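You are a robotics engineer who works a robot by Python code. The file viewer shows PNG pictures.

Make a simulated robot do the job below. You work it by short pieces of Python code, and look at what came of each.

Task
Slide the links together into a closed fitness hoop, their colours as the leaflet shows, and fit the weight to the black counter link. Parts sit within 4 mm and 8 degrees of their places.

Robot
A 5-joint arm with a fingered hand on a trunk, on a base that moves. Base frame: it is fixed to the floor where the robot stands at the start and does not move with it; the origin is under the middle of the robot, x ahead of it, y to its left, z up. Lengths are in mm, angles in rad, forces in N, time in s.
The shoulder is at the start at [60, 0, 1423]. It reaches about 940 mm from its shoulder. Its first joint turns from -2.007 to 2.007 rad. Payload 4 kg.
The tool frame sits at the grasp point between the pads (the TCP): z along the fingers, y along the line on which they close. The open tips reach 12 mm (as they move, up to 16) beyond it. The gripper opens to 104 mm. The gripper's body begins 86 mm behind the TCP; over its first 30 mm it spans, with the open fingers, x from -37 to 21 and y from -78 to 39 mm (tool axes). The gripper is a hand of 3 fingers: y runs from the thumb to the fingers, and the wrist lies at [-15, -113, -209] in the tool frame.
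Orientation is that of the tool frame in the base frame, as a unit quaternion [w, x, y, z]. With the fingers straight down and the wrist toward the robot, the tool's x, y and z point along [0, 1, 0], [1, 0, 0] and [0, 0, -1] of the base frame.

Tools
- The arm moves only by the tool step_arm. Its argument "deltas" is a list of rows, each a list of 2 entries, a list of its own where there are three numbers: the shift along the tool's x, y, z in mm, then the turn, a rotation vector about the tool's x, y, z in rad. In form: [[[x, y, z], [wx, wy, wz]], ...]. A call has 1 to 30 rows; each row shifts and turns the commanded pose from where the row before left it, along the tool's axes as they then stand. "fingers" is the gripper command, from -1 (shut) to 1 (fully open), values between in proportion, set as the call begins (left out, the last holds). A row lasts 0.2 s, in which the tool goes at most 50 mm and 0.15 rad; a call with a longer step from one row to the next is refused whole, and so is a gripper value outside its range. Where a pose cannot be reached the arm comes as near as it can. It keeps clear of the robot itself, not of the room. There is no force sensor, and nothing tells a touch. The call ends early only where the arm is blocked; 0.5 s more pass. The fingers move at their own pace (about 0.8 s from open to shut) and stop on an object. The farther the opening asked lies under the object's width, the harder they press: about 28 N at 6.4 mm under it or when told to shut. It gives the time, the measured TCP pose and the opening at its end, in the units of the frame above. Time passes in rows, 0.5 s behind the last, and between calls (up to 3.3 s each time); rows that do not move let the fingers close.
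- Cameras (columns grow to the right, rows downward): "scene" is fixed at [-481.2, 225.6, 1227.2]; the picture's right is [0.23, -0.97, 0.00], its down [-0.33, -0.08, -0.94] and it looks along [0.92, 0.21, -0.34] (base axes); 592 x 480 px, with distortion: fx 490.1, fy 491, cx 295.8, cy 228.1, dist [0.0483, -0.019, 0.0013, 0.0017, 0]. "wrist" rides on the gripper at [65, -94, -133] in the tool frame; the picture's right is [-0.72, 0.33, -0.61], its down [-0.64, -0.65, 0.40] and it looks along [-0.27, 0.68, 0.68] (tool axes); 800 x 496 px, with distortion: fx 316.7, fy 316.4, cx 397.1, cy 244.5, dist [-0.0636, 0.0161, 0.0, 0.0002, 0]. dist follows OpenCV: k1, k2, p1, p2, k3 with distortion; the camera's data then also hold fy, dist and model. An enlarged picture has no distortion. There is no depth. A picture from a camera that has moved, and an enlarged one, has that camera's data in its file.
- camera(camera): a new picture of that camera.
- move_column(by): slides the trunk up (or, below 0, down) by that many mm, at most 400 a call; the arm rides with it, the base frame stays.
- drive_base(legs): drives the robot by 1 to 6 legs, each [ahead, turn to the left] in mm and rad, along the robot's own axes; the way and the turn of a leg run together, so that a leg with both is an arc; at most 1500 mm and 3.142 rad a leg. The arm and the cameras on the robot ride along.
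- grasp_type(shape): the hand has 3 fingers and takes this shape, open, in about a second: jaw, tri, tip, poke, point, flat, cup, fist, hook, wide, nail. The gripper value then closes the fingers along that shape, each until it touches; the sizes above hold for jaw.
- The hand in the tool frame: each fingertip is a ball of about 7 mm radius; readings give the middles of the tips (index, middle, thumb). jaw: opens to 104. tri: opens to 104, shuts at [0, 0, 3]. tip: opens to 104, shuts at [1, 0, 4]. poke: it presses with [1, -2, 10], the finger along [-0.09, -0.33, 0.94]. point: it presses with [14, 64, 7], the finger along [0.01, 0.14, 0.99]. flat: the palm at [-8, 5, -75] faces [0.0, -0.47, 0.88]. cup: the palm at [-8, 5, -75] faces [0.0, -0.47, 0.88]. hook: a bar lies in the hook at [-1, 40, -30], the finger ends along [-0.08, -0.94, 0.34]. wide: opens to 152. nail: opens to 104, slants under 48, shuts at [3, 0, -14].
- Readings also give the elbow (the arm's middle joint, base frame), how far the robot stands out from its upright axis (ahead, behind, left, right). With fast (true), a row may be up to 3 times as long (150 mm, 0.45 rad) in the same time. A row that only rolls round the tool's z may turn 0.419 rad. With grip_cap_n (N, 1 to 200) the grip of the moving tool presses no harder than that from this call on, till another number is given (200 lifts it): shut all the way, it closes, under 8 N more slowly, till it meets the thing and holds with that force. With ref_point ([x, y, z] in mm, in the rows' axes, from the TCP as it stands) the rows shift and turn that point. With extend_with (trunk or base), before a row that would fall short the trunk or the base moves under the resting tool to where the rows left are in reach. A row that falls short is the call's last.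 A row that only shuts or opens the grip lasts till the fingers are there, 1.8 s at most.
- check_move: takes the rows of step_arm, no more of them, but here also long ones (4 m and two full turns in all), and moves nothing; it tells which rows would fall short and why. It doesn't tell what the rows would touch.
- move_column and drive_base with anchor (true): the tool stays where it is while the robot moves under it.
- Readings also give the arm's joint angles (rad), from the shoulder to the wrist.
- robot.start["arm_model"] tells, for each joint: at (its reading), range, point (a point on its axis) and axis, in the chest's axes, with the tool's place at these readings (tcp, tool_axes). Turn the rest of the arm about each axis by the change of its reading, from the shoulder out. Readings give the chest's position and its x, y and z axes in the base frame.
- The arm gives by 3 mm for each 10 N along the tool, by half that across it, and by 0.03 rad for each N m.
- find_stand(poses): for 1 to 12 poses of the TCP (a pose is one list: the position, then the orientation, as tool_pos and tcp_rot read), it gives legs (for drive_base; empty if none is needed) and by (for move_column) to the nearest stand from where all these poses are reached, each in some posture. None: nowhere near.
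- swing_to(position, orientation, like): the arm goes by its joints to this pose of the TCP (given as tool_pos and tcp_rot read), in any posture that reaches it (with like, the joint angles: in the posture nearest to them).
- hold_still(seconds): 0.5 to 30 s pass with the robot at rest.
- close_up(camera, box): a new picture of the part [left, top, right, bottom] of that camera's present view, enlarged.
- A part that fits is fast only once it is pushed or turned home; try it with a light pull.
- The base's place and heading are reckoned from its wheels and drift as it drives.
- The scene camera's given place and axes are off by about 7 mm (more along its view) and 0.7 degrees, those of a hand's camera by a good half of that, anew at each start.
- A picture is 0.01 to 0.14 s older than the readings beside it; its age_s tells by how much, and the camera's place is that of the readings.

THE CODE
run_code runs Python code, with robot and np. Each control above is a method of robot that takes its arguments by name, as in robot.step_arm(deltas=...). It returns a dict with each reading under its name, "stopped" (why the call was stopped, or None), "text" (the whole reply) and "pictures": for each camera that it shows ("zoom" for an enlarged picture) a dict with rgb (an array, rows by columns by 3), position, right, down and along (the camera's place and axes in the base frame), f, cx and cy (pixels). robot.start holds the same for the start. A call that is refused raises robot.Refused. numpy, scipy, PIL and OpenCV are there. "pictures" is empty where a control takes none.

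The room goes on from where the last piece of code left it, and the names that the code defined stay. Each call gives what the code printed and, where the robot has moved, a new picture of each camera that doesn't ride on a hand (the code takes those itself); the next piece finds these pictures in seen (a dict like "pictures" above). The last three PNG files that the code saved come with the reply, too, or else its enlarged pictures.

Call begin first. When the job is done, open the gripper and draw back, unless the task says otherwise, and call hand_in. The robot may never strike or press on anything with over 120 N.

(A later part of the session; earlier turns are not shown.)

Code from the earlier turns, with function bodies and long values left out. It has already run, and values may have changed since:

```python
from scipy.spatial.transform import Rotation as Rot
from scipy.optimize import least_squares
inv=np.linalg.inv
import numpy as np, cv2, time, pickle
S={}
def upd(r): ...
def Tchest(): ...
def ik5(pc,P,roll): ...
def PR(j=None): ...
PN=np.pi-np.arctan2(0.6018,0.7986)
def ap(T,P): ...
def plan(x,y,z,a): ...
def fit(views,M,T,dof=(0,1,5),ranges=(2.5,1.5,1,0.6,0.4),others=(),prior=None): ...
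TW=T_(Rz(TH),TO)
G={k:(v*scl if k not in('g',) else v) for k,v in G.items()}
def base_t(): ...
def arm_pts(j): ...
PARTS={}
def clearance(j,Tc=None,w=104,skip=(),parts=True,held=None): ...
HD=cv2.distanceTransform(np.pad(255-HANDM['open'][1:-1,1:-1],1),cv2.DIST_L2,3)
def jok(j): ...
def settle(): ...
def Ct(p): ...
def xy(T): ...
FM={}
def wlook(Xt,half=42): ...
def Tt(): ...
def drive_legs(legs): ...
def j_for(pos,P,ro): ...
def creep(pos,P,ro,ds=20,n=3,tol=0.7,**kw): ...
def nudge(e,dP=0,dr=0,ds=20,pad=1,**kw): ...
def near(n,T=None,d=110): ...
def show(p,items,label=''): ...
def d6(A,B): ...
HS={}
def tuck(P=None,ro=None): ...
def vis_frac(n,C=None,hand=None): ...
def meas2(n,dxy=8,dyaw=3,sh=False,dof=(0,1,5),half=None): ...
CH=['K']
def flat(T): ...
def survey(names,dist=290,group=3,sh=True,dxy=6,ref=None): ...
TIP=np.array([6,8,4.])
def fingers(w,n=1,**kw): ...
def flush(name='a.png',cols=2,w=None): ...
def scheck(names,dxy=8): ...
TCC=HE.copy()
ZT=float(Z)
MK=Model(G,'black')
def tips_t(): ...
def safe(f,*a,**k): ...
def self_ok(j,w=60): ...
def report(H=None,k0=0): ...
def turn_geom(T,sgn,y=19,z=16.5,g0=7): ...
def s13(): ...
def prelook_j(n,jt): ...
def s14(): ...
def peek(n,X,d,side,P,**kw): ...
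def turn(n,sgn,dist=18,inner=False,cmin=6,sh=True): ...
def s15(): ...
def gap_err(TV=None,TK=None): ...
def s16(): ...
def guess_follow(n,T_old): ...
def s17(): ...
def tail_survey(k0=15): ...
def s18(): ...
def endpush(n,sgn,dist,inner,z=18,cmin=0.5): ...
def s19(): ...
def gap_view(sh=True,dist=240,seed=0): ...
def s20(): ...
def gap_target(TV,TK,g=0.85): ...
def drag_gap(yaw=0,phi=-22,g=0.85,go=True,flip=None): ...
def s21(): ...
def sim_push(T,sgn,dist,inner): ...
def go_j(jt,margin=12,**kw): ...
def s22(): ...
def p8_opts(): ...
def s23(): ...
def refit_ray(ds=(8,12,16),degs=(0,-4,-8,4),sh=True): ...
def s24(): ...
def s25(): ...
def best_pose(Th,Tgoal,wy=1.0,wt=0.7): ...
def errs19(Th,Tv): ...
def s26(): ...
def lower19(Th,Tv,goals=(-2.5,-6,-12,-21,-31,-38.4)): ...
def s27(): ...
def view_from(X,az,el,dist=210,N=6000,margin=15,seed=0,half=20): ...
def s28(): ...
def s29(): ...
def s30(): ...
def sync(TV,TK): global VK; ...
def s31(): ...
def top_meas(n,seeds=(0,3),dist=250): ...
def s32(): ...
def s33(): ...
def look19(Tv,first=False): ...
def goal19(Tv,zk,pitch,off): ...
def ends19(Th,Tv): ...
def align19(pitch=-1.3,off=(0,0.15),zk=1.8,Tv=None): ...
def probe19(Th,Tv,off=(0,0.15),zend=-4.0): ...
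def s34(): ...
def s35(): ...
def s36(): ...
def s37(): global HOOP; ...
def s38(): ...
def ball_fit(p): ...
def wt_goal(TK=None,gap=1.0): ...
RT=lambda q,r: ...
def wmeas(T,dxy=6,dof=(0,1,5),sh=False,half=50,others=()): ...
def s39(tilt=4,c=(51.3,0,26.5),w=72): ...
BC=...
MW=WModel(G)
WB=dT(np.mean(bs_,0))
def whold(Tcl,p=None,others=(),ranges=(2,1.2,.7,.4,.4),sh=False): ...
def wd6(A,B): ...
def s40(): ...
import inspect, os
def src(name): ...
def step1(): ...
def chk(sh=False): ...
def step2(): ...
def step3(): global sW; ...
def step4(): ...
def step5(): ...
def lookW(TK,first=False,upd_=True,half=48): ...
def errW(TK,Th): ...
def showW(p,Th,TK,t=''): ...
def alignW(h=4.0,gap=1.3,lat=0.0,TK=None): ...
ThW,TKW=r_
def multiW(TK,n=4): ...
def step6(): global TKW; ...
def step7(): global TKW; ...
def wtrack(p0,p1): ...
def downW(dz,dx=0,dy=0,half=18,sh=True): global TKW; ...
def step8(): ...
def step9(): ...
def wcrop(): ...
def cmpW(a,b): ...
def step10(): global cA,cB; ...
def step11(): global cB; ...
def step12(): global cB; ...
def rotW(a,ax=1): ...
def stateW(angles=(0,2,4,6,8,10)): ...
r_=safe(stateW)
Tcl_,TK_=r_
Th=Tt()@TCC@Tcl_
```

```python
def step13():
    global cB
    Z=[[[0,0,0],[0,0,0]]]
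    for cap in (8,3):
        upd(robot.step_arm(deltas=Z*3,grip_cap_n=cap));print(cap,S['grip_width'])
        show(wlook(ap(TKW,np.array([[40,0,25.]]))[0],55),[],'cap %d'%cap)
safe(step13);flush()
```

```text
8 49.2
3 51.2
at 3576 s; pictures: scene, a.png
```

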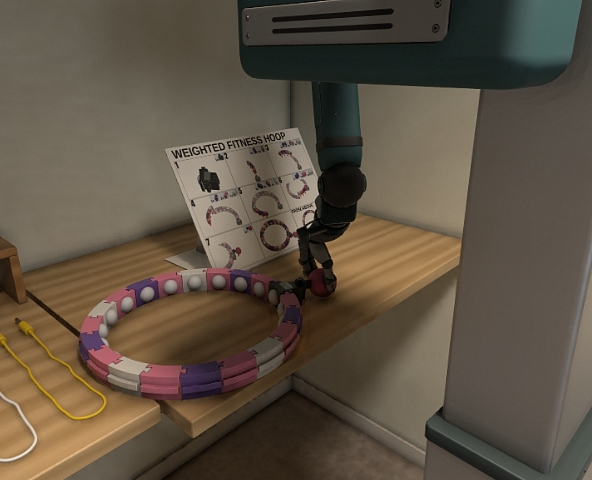

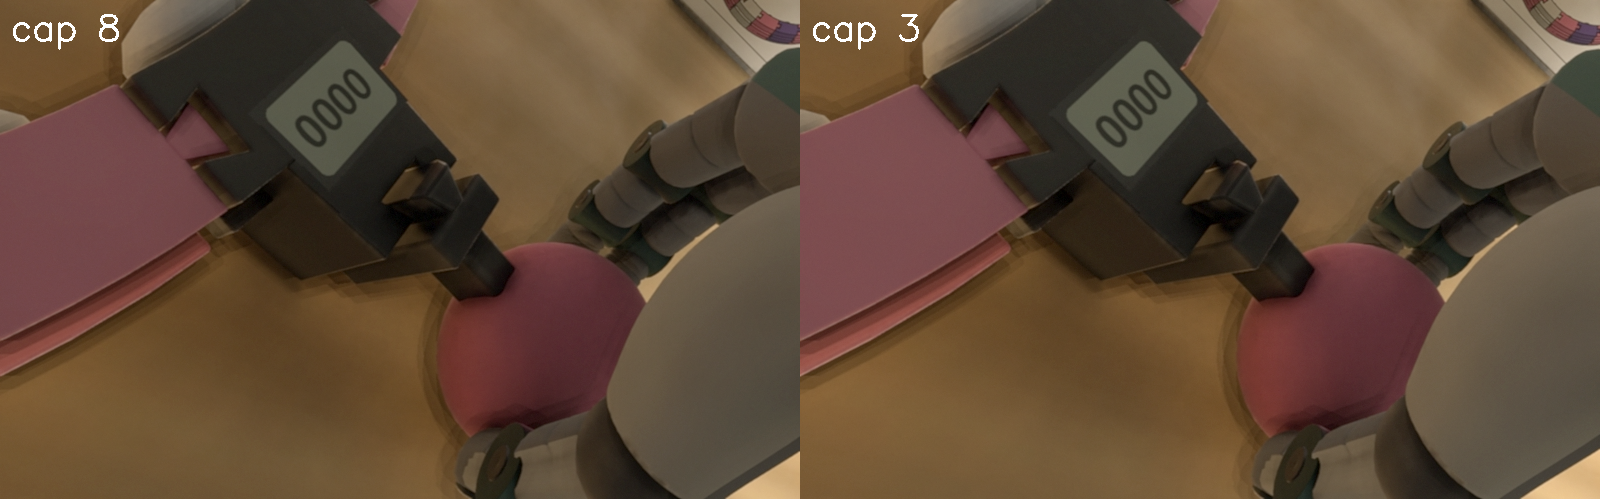

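```python
def step14():
    fingers(60,n=2);print(S['grip_width']);show(wlook(ap(TKW,np.array([[40,0,25.]]))[0],55),[],'60')
    fingers(74,n=2);print(S['grip_width']);show(wlook(ap(TKW,np.array([[40,0,25.]]))[0],55),[],'74')
safe(step14);flush()
```

```text
59.3
73.8
at 3578 s; pictures: scene, a.png
```

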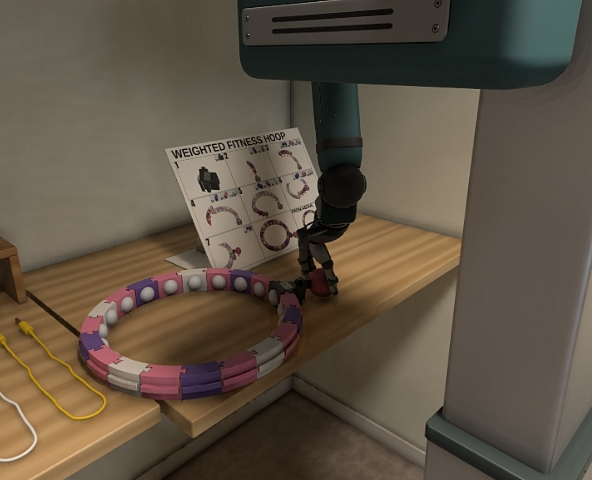

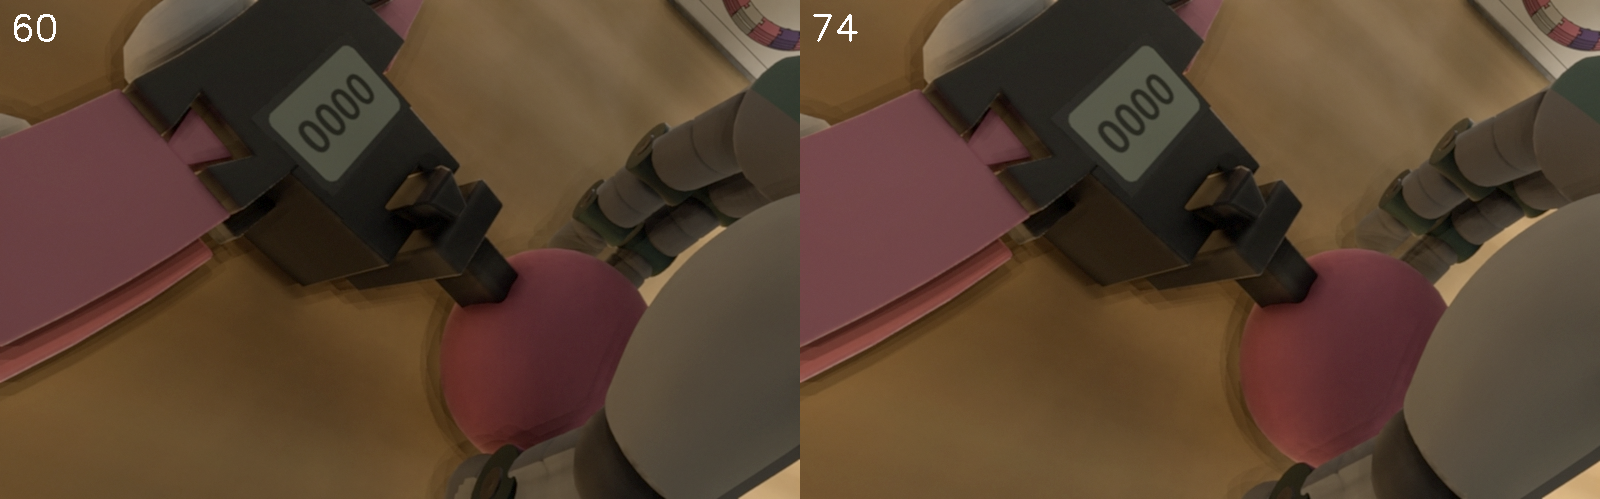

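```python
def step15():
    global TWt,TKt
    HS_old=dict(HS);TWt=Tt()@TCC@Tcl_;HS.clear();PARTS['WT']=TWt
    upd(robot.step_arm(deltas=[[[0,0,0],[0,0,0]]],grip_cap_n=200))
    nudge([0,0,20],ds=6);nudge([0,0,45],ds=15);settle()
    p=wlook(ap(TKW,np.array([[45,0,25.]]))[0],60);C=Ct(p)
    T=TWt@WB;MW.aim(inv(C)@T)
    TKt,q=fit([(p,C)],MK,TK_,dof=range(6),ranges=(3,2,1.2,.7,.4),others=near('K')+[(MW,T)]);print('K',q,d6(PARTS['K'],TKt).round(1))
    T,q=fit([(p,C)],MW,TWt,dof=range(6),ranges=(4,3,2,1.2,.7,.4),others=[(MK,TKt)]);print('W',q,errW(PARTS['K'],T).round(1),errW(TKt,T).round(1),'ball z',ap(T,BC[None])[0][2]-ZT)
    show(p,[],'raw');show(p,[(MK,TKt),(MW,T)],'fit')
safe(step15);flush();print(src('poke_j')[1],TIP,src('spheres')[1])
```

```text
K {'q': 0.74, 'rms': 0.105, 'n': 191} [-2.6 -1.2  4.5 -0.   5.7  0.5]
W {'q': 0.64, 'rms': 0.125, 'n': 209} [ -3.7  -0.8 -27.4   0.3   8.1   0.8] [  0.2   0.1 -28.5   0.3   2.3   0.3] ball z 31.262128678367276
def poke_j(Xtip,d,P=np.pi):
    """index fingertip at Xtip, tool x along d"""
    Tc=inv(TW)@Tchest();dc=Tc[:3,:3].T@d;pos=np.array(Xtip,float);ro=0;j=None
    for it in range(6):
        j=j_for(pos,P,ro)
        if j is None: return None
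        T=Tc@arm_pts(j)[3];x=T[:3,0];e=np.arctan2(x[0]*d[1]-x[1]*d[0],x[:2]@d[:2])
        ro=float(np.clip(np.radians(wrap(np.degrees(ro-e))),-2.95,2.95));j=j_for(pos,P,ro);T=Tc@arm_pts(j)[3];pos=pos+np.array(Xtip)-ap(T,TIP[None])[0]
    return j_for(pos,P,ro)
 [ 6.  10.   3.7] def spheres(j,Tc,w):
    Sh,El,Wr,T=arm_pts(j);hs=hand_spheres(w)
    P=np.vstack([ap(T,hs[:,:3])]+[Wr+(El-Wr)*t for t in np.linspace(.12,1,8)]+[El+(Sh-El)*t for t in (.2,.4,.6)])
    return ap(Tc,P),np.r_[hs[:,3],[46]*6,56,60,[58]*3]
at 3582 s; pictures: scene, a.png
```

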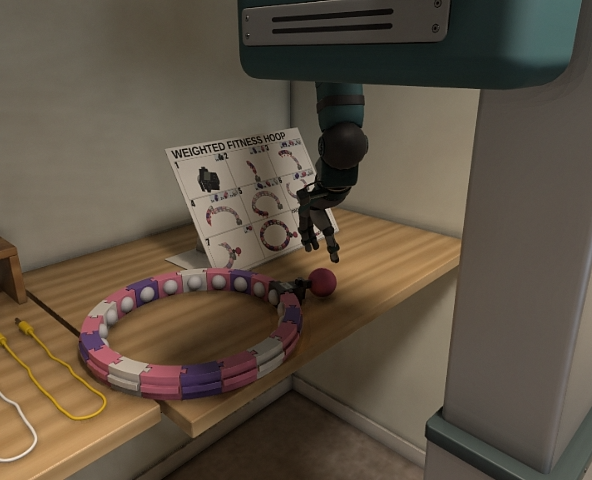

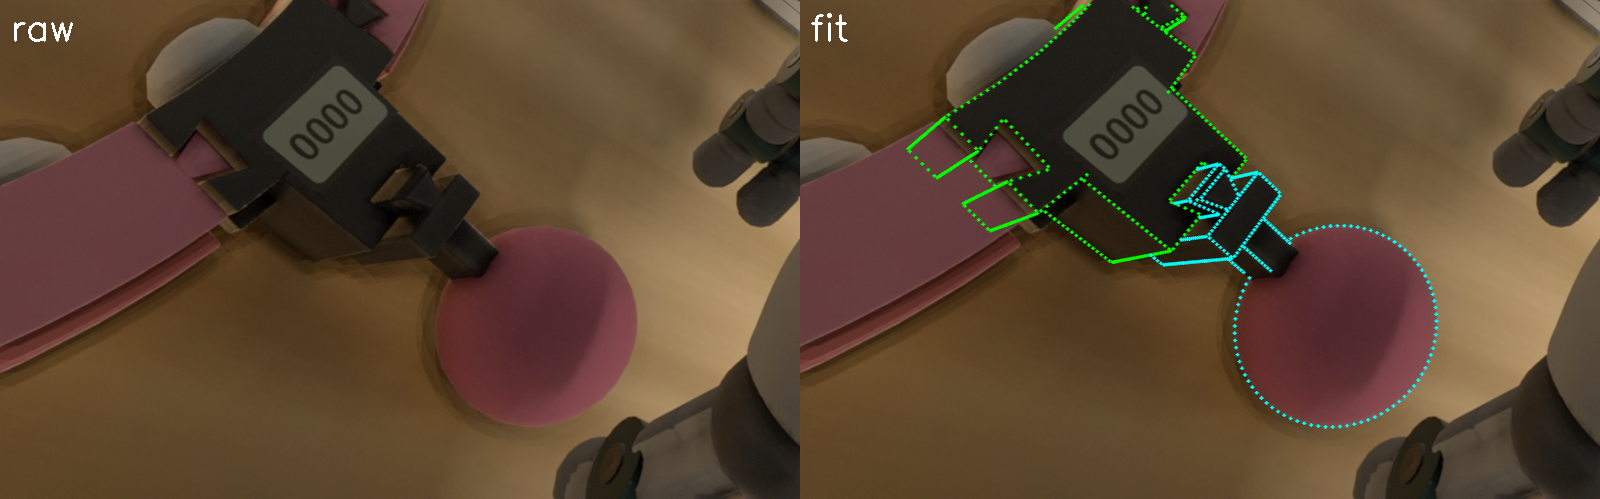

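```python
def step16():
    global TWt
    nudge([0,0,30],ds=15)
    r=upd(robot.grasp_type(shape='poke'));settle();print(r['text'][:900])
    print(ap(inv(Tt()),tips_t()).round(1))
    show(wlook(Tt()[:3,3],80),[],'poke shape')
safe(step16);flush()
```

```text
time_s: 3584.3
tool_pos: [399.6, 350.1, 903.4]
tcp_rot: [0.048, 0.433, 0.896, -0.081]
grip_width: 0.2
shape: poke
fingertips: [[0.5, 8.0, 5.6], [-9.2, -3.1, -40.6], [11.5, 1.8, -37.9]]
joint angles: [0.552, 1.243, 0.0, 2.208, 0.0, -0.871, -0.3]
elbow: [380.6, 336.3, 1471.4]
trunk travel left (down, up): [-911.0, 79.0]
robot x, y, heading: [48.7, 150.2, 0.976]
stands out: [422.0, 286.0, 326.0, 326.0]
chest position: [45.2, 150.3, 1397.9]
chest axes: [[0.56, 0.8285, 0.0], [-0.8285, 0.56, 0.0], [0.0, 0.0, 1.0]]
[[  1.7   1.2   3. ]
 [ -9.4  -4.6 -46.8]
 [  6.4  -1.3 -41.1]]
at 3585 s; pictures: scene, a.png
```

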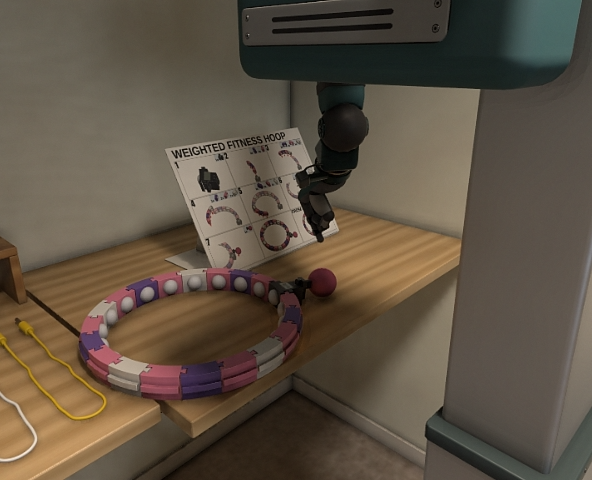

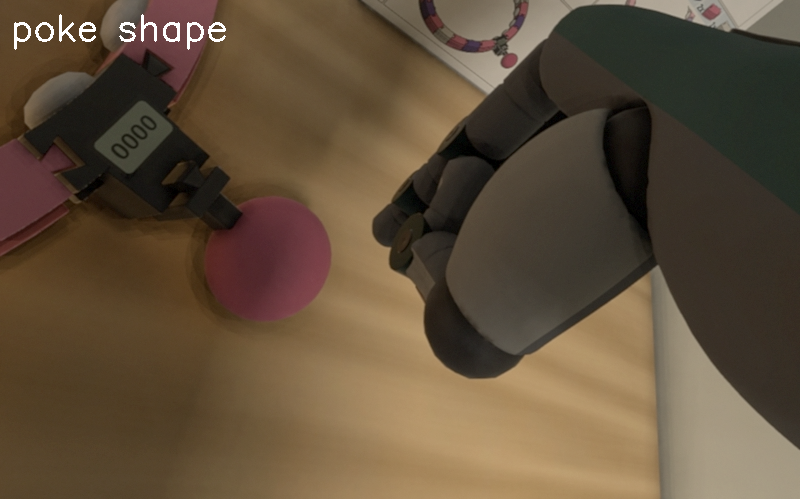

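```python
code='''
FD=np.array([-0.09,-0.33,0.94])
def tip_now(): return tips_t()[0]
def press_j(Xtip,tipl,P0,r0):
    Tc=inv(TW)@Tchest()
    def pose(x):
        pos=np.array(Xtip,float)
        for it in range(3):
            j=j_for(pos,x[0],x[1]);T=Tc@arm_pts(j)[3];pos=pos+np.array(Xtip)-ap(T,tipl[None])[0]
        return j,T
    s=least_squares(lambda x:(pose(x)[1][:3,:3]@FD)[:2],[P0,r0]);j,T=pose(s.x);return j,s.x,T
def seeW(TK,TWg,half=50,sh=True):
    p=wlook(ap(TK,np.array([[42,0,30.]]))[0],half);p['hand']=min(FM);C=Ct(p);MW.aim(inv(C)@TWg)
    best=None
    for T0 in (TK,flat(TK)):
        T,q=fit([(p,C)],MK,T0,dof=range(6),ranges=(3,2,1.2,.7,.4),others=near('K')+[(MW,TWg)])
        if best is None or q['q']>best[1]['q']: best=(T,q)
    TK,qk=best
    T,q=fit([(p,C)],MW,TWg,dof=range(6),ranges=(3,2,1.2,.7,.4),others=[(MK,TK)])
    print(' K',qk['q'],d6(PARTS['K'],TK).round(1),'W',q['q'],'joint',errW(TK,T).round(1))
    if sh: show(p,[],'raw');show(p,[(MK,TK),(MW,T)],'fit')
    return TK,T
'''
exec(code);open('lib32.py','a').write(code)
def step17():
    global TWt,TKt,tipl
    tipl=ap(inv(Tt()),tips_t())[0]
    TWt=TKt@plan(G['kx']+0.2,0,G['H']-28.5,0);TWt=TWt@plan(-4,0,0,0);R_=np.eye(4);R_[:3,:3]=Rot.from_rotvec([0,np.radians(2.3),0]).as_matrix();TWt=TWt@R_@plan(4,0,0,0)
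    X=ap(TWt,np.array([[-1.5,0,G['H']]]))[0];print('target',X.round(1),X[2]-ZT)
    j,x,T=press_j(X+[0,0,7+18],tipl,*PR());print(j.round(2),x.round(3),T[:3,:3].round(2),clearance(j,w=6,skip=('WT','K')))
    creep(T[:3,3]+[0,0,25],x[0],x[1],n=1,ds=15);creep(T[:3,3],x[0],x[1],n=2,ds=10);settle()
    TKt,TWt=seeW(TKt,TWt);print('tip in weight frame',ap(inv(TWt),tips_t()).round(1))
safe(step17);flush()
```

```text
target [ 132.3 -339.4  827.5] 47.162685625083896
[ 0.46  1.68  0.    2.07  0.   -1.59  0.11] [2.155 0.108] [[ 0.49  0.8   0.33]
 [ 0.86 -0.49 -0.09]
 [ 0.09  0.33 -0.94]] (30.595306147877523, 'P8')
 K 0.76 [-3.2 -2.3  4.4 -0.5  5.1  0.4] W 0.66 joint [ -0.4   0.2 -28.8  -0.2   4.3   0.3]
tip in weight frame [[ -6.5  -0.1  64.3]
 [ -4.7 -25.9 108.7]
 [-18.6 -18.5 102.7]]
at 3588 s; pictures: scene, a.png
```

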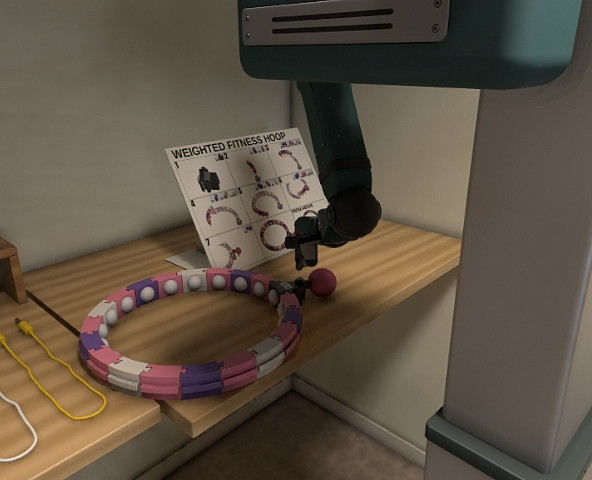

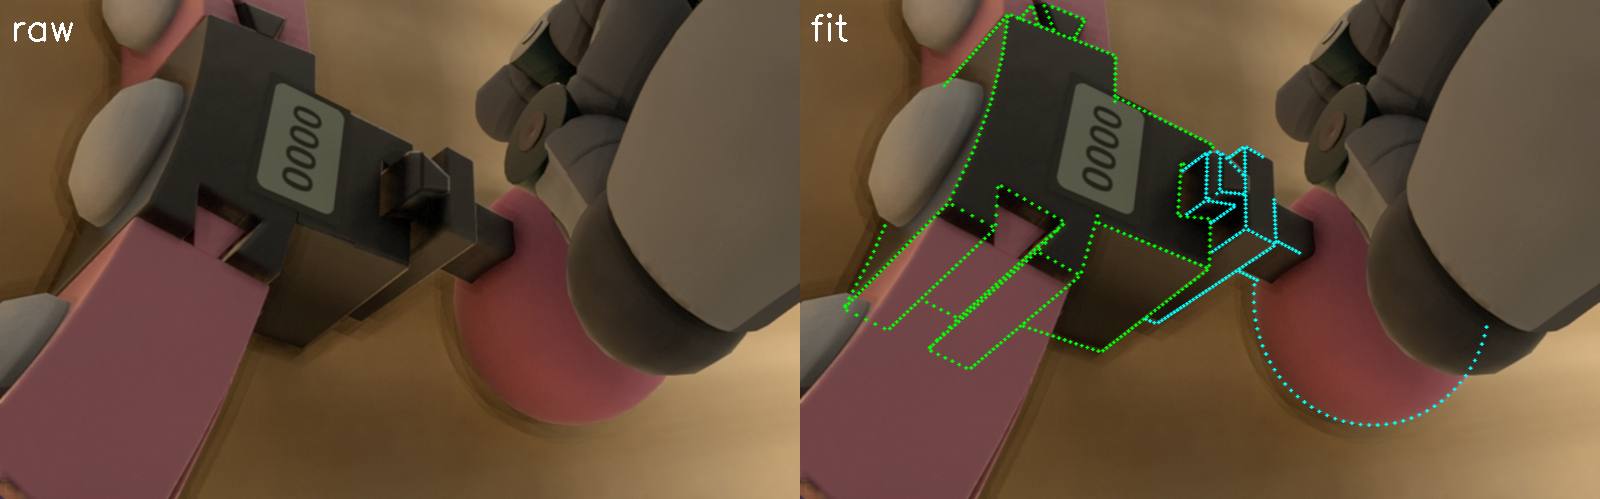

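```python
def step18():
    global TKt,TWt
    X=ap(TWt,np.array([[-1.0,0,G['H']+7]]))[0];d=X+[0,0,4]-tip_now();print(d.round(1));nudge(d,ds=5);settle()
    print('tip',ap(inv(TWt),tips_t())[0].round(1),tip_now()[2]-ZT)
    TKt,TWt=seeW(TKt,TWt,half=40);print('tip',ap(inv(TWt),tips_t())[0].round(1))
safe(step18);flush()
```

```text
[ -0.7  -2.1 -16.3]
tip [-0.7 -0.4 47.8] 56.814514252143795
 K 0.79 [-3.  -2.5  4.8 -0.7  5.6  0.4] W 0.71 joint [  1.7   1.8 -30.5  -1.5   3.7  -1.1]
tip [-2.7 -3.  49.1]
at 3590 s; pictures: scene, a.png
```

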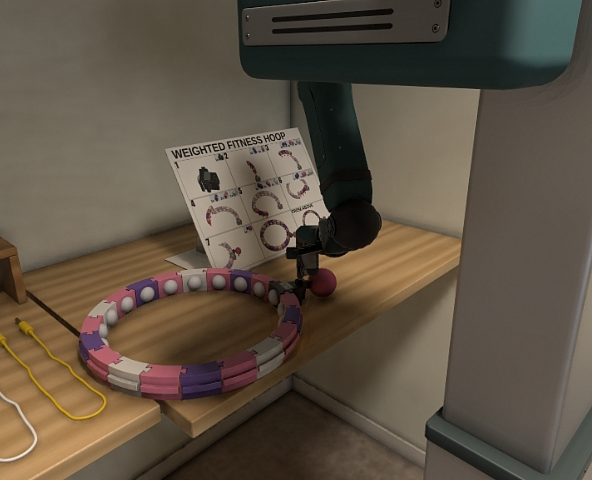

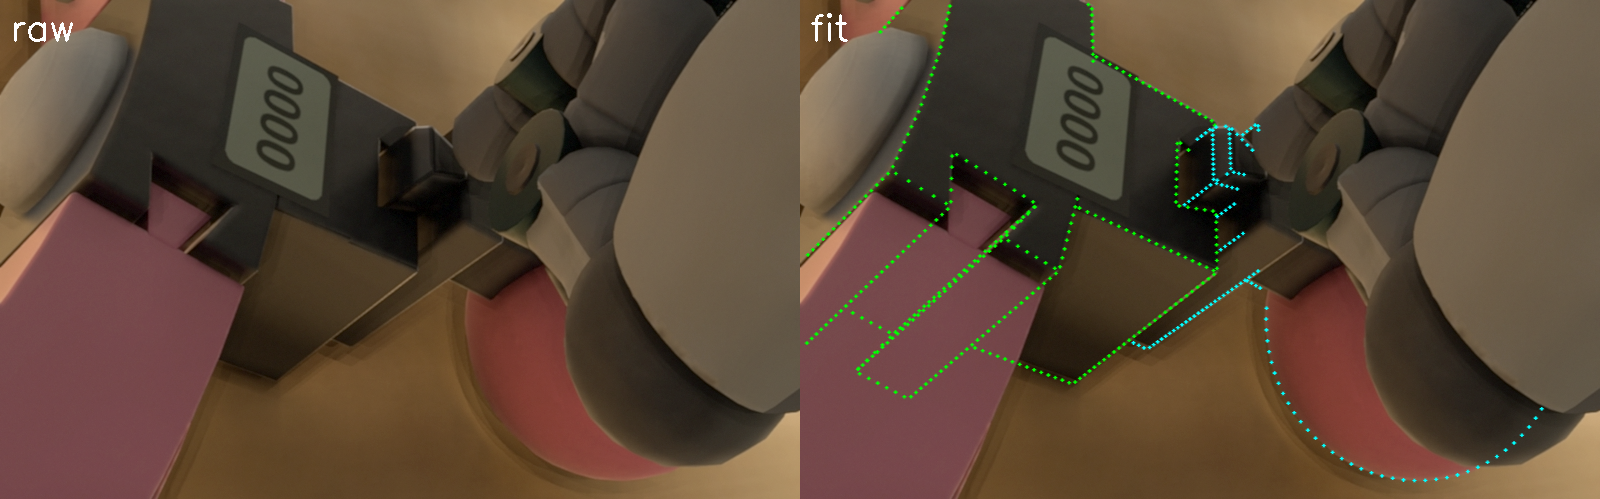

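```python
def step19():
    global TKt,TWt
    ex=PARTS['K'][:3,0]
    for dz,dx in ((-4,-0.5),(-3,-0.6)):
        nudge(ex*dx+[0,0,dz],ds=1.5);settle();print('tip z %.1f'%(tip_now()[2]-ZT),ap(inv(Tt()),tips_t())[0].round(1))
        show(wlook(ap(TKt,np.array([[42,0,30.]]))[0],40),[],'press')
safe(step19);flush()
```

```text
tip z 53.7 [1.7 1.2 3. ]
tip z 50.2 [1.7 1.2 3. ]
at 3593 s; pictures: scene, a.png
```

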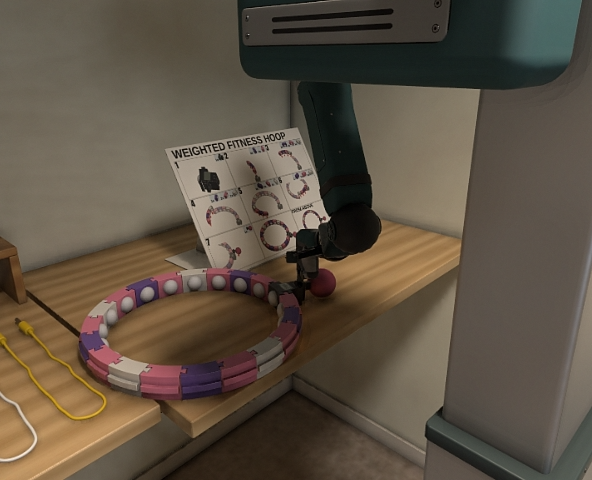

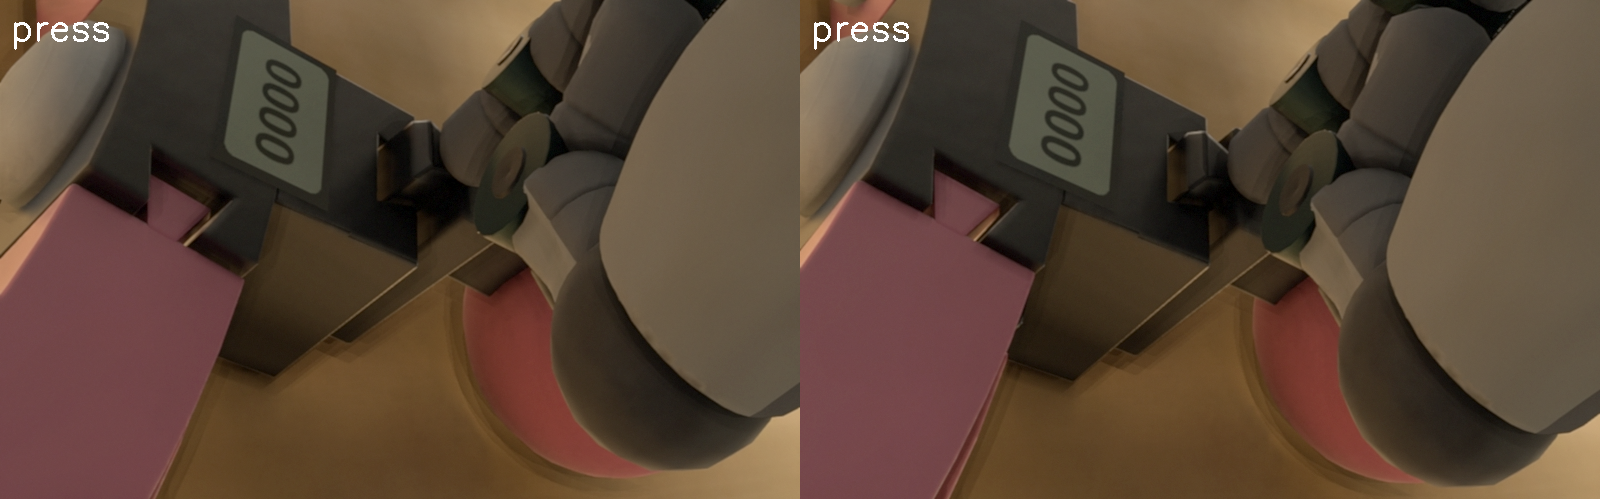

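```python
def step20():
    ex=PARTS['K'][:3,0]
    for dz,dx in ((-3,-0.8),(-2.8,-0.8)):
        nudge(ex*dx+[0,0,dz],ds=1.5);settle();print('tip z %.1f'%(tip_now()[2]-ZT),ap(inv(Tt()),tips_t())[0].round(1))
        show(wlook(ap(TKt,np.array([[42,0,30.]]))[0],40),[],'press')
safe(step20);flush()
```

```text
tip z 46.6 [1.7 1.2 3. ]
tip z 44.9 [1.7 1.2 3. ]
at 3596 s; pictures: scene, a.png
```

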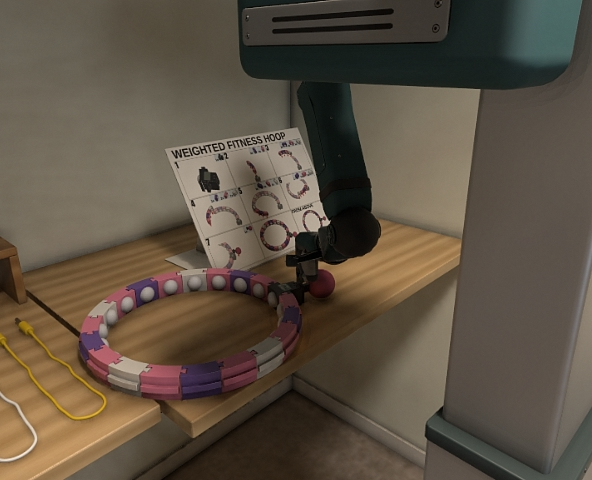

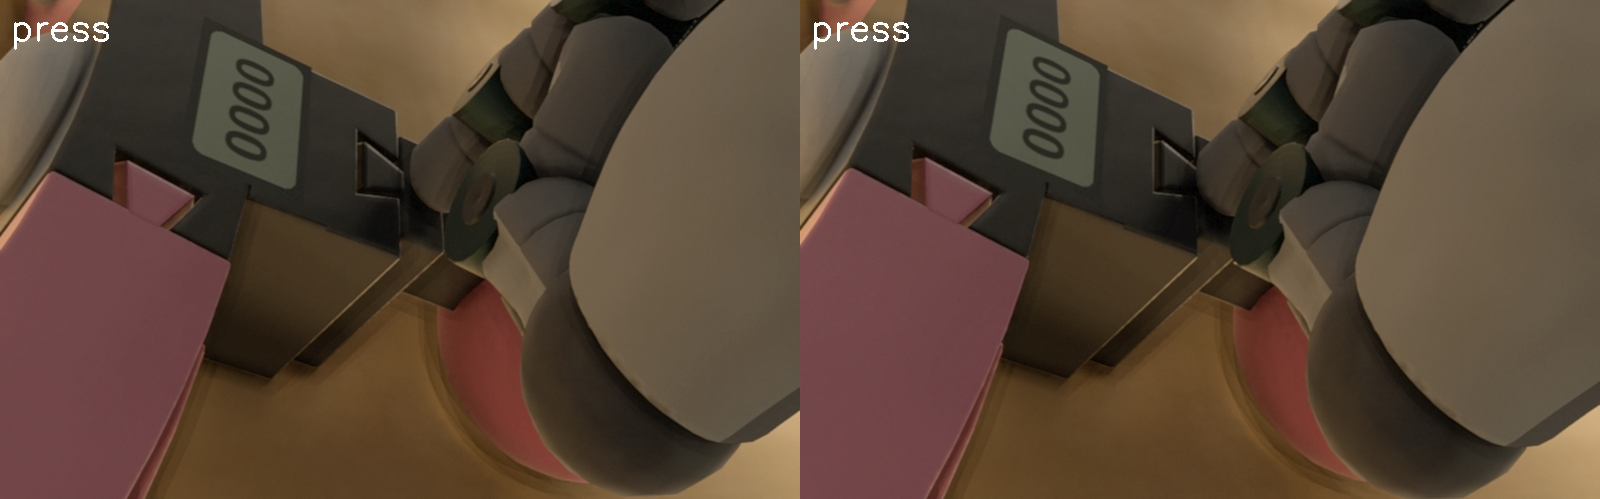

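```python
def step21():
    global TKt,TWt
    nudge([0,0,-2.2],ds=1.5);settle();print('tip z %.1f'%(tip_now()[2]-ZT))
    nudge([0,0,10],ds=4);nudge([0,0,35],ds=15);settle()
    T2,q,p=meas2('K',dxy=6);print(q,xy(T2)-xy(PARTS['K']))
    TKt,TWt=seeW(T2,wt_goal(T2,0.5),half=62)
safe(step21);flush()
```

```text
tip z 44.7
{'q': 0.74, 'rms': 0.119, 'n': 217} [-0.563  4.661  0.     0.638]
 K 0.74 [-4.6 -2.9  2.   0.5 -0.4  0.4] W 0.64 joint [  1.    1.7 -40.7  -0.8   1.4  -1.1]
at 3600 s; pictures: scene, a.png
```

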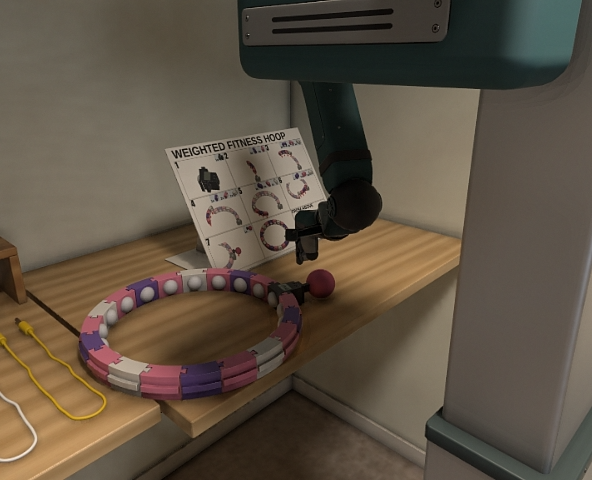

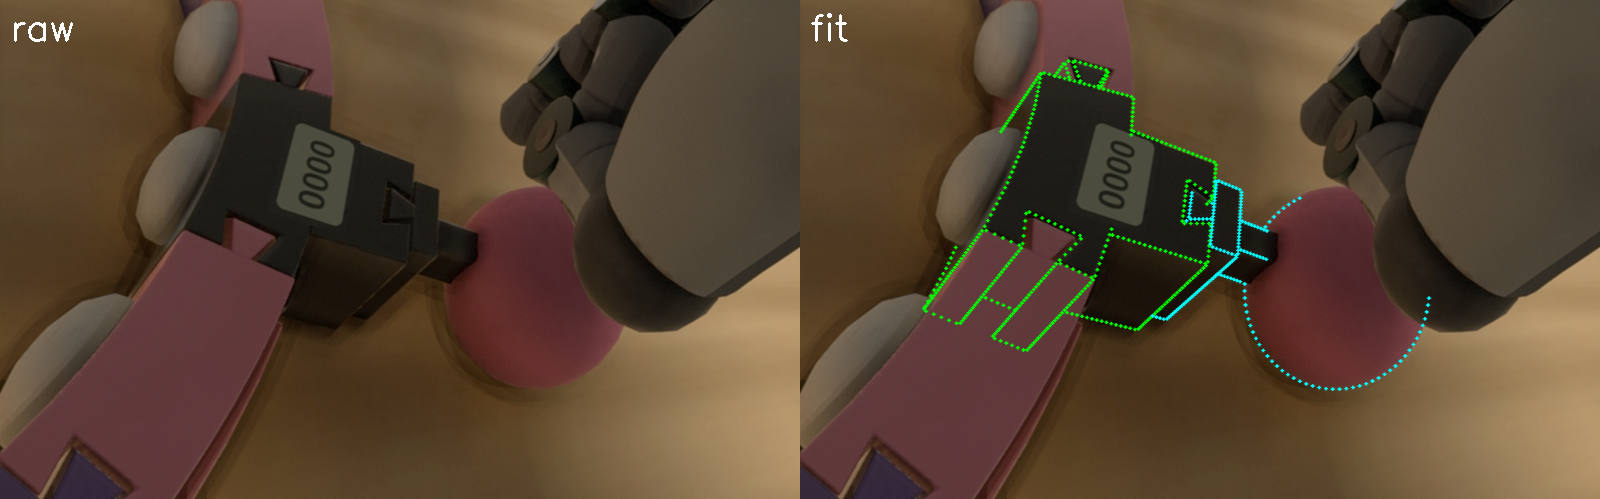

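```python
def step22():
    PARTS['WT']=wt_goal(PARTS['K'],0.5)
    nudge([0,0,45],ds=15);upd(robot.grasp_type(shape='jaw'));settle();print(S['grip_width'],ap(inv(Tt()),tips_t()).round(1))
safe(step22);flush()
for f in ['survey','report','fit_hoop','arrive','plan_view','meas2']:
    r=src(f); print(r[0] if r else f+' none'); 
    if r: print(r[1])
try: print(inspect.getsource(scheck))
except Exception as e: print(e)
```

```text
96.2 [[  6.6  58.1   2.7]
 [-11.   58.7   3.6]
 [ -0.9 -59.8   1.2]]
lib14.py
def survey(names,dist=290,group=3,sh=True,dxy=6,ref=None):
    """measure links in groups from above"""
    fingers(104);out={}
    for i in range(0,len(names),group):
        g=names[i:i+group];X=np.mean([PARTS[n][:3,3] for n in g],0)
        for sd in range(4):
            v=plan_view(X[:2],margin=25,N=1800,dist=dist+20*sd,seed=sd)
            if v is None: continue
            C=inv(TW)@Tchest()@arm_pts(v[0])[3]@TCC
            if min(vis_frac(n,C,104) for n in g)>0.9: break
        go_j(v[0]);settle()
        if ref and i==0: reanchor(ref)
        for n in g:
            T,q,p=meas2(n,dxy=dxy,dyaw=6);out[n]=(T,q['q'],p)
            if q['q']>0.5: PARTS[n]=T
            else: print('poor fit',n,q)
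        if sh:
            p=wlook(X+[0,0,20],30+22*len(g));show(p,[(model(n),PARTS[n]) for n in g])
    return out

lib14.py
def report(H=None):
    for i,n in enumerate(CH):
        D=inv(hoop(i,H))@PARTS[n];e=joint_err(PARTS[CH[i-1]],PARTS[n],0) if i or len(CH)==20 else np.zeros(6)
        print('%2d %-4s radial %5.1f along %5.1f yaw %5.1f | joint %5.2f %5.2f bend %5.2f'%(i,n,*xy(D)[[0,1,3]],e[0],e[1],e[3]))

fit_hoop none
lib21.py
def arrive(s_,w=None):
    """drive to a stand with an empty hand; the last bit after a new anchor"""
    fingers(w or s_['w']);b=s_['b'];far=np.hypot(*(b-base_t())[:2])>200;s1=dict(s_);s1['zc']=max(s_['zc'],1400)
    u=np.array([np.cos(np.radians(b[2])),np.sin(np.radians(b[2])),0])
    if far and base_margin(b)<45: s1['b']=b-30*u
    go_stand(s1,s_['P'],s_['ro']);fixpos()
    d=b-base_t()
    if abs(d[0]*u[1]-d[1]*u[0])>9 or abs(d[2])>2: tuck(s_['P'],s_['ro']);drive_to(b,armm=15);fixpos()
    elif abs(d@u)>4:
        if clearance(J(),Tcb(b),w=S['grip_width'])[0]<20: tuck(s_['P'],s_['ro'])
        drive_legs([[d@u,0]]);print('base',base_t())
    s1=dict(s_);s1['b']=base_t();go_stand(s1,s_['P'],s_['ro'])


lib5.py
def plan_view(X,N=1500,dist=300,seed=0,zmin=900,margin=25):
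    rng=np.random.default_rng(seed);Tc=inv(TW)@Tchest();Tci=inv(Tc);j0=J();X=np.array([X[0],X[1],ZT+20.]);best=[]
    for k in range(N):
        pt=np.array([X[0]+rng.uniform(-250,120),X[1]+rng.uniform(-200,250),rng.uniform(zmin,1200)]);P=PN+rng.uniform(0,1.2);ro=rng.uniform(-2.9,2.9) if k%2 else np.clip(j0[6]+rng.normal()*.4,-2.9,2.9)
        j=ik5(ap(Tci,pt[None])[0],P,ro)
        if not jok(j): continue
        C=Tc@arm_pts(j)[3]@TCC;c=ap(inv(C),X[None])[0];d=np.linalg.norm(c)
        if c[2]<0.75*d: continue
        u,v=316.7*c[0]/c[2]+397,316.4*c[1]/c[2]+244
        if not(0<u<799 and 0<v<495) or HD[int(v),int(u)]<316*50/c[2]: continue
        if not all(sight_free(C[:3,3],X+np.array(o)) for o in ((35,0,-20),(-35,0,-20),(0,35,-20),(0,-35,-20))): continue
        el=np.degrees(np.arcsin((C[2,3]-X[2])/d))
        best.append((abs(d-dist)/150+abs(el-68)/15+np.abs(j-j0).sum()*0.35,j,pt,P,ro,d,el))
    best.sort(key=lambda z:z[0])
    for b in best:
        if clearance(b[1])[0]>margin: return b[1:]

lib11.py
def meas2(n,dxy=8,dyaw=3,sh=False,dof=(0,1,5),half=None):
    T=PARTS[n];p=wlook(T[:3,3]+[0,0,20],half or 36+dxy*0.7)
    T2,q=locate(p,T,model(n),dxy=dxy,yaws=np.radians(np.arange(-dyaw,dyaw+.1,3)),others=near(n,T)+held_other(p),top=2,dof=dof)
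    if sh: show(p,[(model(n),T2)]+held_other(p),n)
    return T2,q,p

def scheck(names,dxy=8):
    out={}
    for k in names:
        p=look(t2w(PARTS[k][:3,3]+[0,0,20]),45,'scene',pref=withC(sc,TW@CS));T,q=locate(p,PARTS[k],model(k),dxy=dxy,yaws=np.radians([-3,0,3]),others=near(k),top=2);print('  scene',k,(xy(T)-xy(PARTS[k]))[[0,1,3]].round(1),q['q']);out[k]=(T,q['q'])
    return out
at 3603 s; pictures: scene, a.png
```

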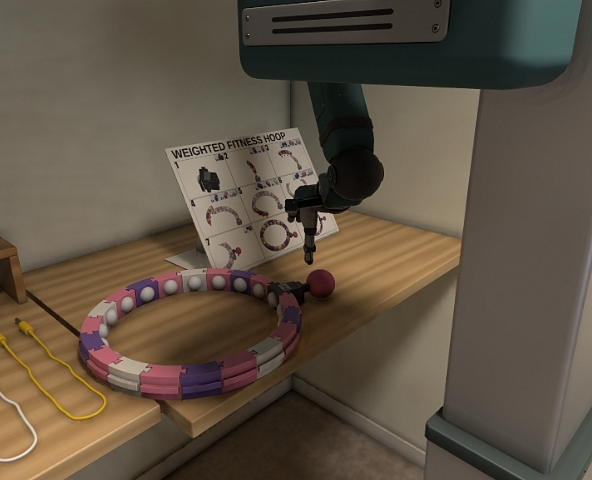

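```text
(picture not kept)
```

```python
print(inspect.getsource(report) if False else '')
def step23():
    fingers(104);nudge([0,0,40],ds=20)
    b=base_t();print(b)
    tuck(2.6,0.0)
    drive_legs([[70,0]]);print(base_t())
    out=survey(['P8','K','P1'],group=3,ref=['P1','P8'],dxy=9)
    for n in out: print(n,xy(out[n][0]).round(1),out[n][1])
safe(step23);flush()
```

```text
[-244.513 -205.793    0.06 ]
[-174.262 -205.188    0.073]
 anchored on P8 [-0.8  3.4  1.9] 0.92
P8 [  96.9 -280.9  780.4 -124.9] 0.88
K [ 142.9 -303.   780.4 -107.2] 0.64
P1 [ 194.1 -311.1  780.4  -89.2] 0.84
at 3618 s; pictures: scene, a.png
```

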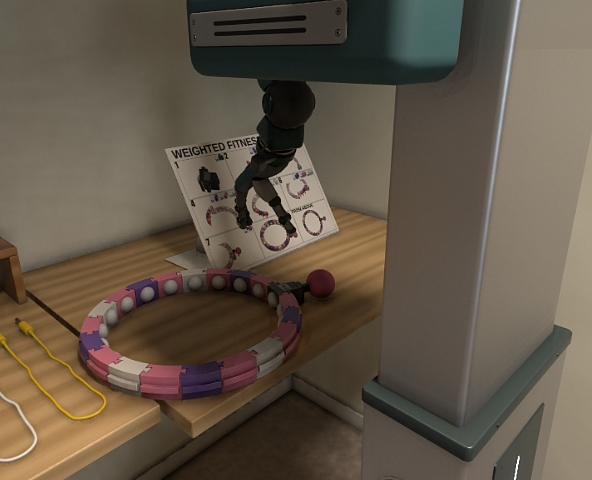

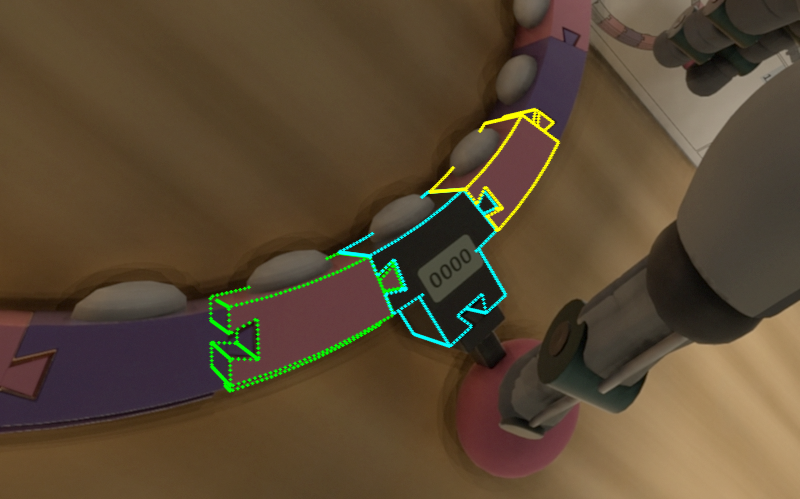

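```python
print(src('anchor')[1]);print(base_t())
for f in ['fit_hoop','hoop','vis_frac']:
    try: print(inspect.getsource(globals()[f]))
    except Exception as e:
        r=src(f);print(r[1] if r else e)
o=safe(scheck,CH);flush()
```

```text
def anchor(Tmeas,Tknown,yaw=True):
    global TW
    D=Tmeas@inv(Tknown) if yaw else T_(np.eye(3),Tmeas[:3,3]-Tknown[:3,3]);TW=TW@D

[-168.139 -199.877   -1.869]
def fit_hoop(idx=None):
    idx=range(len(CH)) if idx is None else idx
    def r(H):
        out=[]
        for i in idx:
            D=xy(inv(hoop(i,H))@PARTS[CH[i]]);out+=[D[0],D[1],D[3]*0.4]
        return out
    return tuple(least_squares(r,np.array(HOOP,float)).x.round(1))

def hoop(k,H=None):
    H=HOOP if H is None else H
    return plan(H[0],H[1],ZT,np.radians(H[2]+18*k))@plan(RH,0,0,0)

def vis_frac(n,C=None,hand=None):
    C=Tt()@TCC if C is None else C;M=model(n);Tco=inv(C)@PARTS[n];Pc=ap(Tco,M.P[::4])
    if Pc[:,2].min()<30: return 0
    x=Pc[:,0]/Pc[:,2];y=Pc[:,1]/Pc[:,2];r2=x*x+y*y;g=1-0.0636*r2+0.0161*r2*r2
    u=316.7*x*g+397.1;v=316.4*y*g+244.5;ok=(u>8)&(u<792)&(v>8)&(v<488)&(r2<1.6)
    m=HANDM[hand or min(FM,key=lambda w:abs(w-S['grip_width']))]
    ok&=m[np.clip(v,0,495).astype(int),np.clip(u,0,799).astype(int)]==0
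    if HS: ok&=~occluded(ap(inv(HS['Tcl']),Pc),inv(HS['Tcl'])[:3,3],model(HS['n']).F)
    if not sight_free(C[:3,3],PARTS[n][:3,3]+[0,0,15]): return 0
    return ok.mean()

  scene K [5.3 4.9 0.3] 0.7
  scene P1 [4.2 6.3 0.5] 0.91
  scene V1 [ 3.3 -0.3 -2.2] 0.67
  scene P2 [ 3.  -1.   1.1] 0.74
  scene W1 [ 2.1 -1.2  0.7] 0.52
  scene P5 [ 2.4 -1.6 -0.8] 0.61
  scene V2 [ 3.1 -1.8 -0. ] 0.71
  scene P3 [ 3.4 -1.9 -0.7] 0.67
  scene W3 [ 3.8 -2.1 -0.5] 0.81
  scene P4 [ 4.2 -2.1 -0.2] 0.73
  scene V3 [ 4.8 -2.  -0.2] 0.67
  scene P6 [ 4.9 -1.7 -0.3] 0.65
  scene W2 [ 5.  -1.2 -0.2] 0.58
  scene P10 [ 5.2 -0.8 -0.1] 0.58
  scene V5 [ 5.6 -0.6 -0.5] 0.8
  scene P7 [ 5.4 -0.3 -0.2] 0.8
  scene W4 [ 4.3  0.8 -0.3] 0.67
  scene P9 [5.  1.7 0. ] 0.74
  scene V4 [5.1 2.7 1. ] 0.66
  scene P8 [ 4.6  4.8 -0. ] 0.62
at 3631 s; pictures: a.png
```

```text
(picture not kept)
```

```python
bo=np.array([-174.262,-205.188,0.073]);bn=base_t()
D=plan(bo[0],bo[1],0,np.radians(bo[2]))@inv(plan(bn[0],bn[1],0,np.radians(bn[2])))
TW=TW@inv(D);print(base_t())
for n in ('P8','K','P1'): PARTS[n]=D@PARTS[n];print(n,xy(PARTS[n]).round(1))
PARTS['WT']=wt_goal(PARTS['K'],0.5)
code='''
def meas_all(qmin=0.55,dxy=6,dmax=480):
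    C=Tt()@TCC;out={}
    for n in CH:
        if vis_frac(n,C,104)<0.93 or np.linalg.norm(PARTS[n][:3,3]-C[:3,3])>dmax: continue
        T,q,p=meas2(n,dxy=dxy,dyaw=3)
        if q['q']>qmin: out[n]=(T,q['q'],np.linalg.norm(T[:3,3]-C[:3,3]))
    return out
def high_views(N=5000,seed=0,k=4,dmax=460):
    rng=np.random.default_rng(seed);Tc=inv(TW)@Tchest();Tci=inv(Tc);c=[];X=np.array([PARTS[n][:3,3]+[0,0,20] for n in CH])
    for i in range(N):
        pt=np.array([rng.uniform(40,330),rng.uniform(-330,40),rng.uniform(930,1130)]);P=PN+rng.uniform(-0.5,1.3);ro=rng.uniform(-2.9,2.9)
        j=ik5(ap(Tci,pt[None])[0],P,ro)
        if not jok(j): continue
        C=Tc@arm_pts(j)[3]@TCC;Pc=ap(inv(C),X);d=np.linalg.norm(Pc,axis=1);z=np.maximum(Pc[:,2],1);x=Pc[:,0]/z;y=Pc[:,1]/z;r2=x*x+y*y;g=1-0.0636*r2+0.0161*r2*r2
        u=316.7*x*g+397.1;v=316.4*y*g+244.5;m=316*38/z;ok=(u>m)&(u<800-m)&(v>m)&(v<496-m)&(r2<1.1)&(d<dmax)&((C[2,3]-X[:,2])/d>0.68)
        ok&=HD[np.clip(v,0,495).astype(int),np.clip(u,0,799).astype(int)]>m
        if ok.sum()>=7: c.append((j,ok,d))
    cnt=np.zeros(20);out=[]
    for _ in range(k):
        c.sort(key=lambda z:-(z[1]*(330/z[2])/(1+cnt)**2).sum())
        for i,(j,ok,d) in enumerate(c):
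            if self_ok(j) and clearance(j)[0]>30: break
        c.pop(i);cnt+=ok;out.append(j);print(j.round(2),''.join('#' if o else '.' for o in ok))
    return out
'''
exec(code);open('lib32.py','a').write(code)
HV=high_views(N=9000)
```

```text
[-174.262 -205.188    0.073]
P8 [  93.4 -277.2  780.4 -123. ]
K [ 140.1 -297.7  780.4 -105.3]
P1 [ 191.5 -304.   780.4  -87.3]
[-0.19  0.94  0.    1.82  0.    0.44 -1.03] ######..############
[-0.04  1.09  0.    1.8   0.    0.67  1.21] ..#############.....
[-0.43  1.19  0.    2.47  0.   -0.81 -2.44] #######........#####
[-0.05  0.95  0.    1.85  0.    0.46 -0.83] ####...#############
at 3631 s; pictures: none, as the robot has not moved
```

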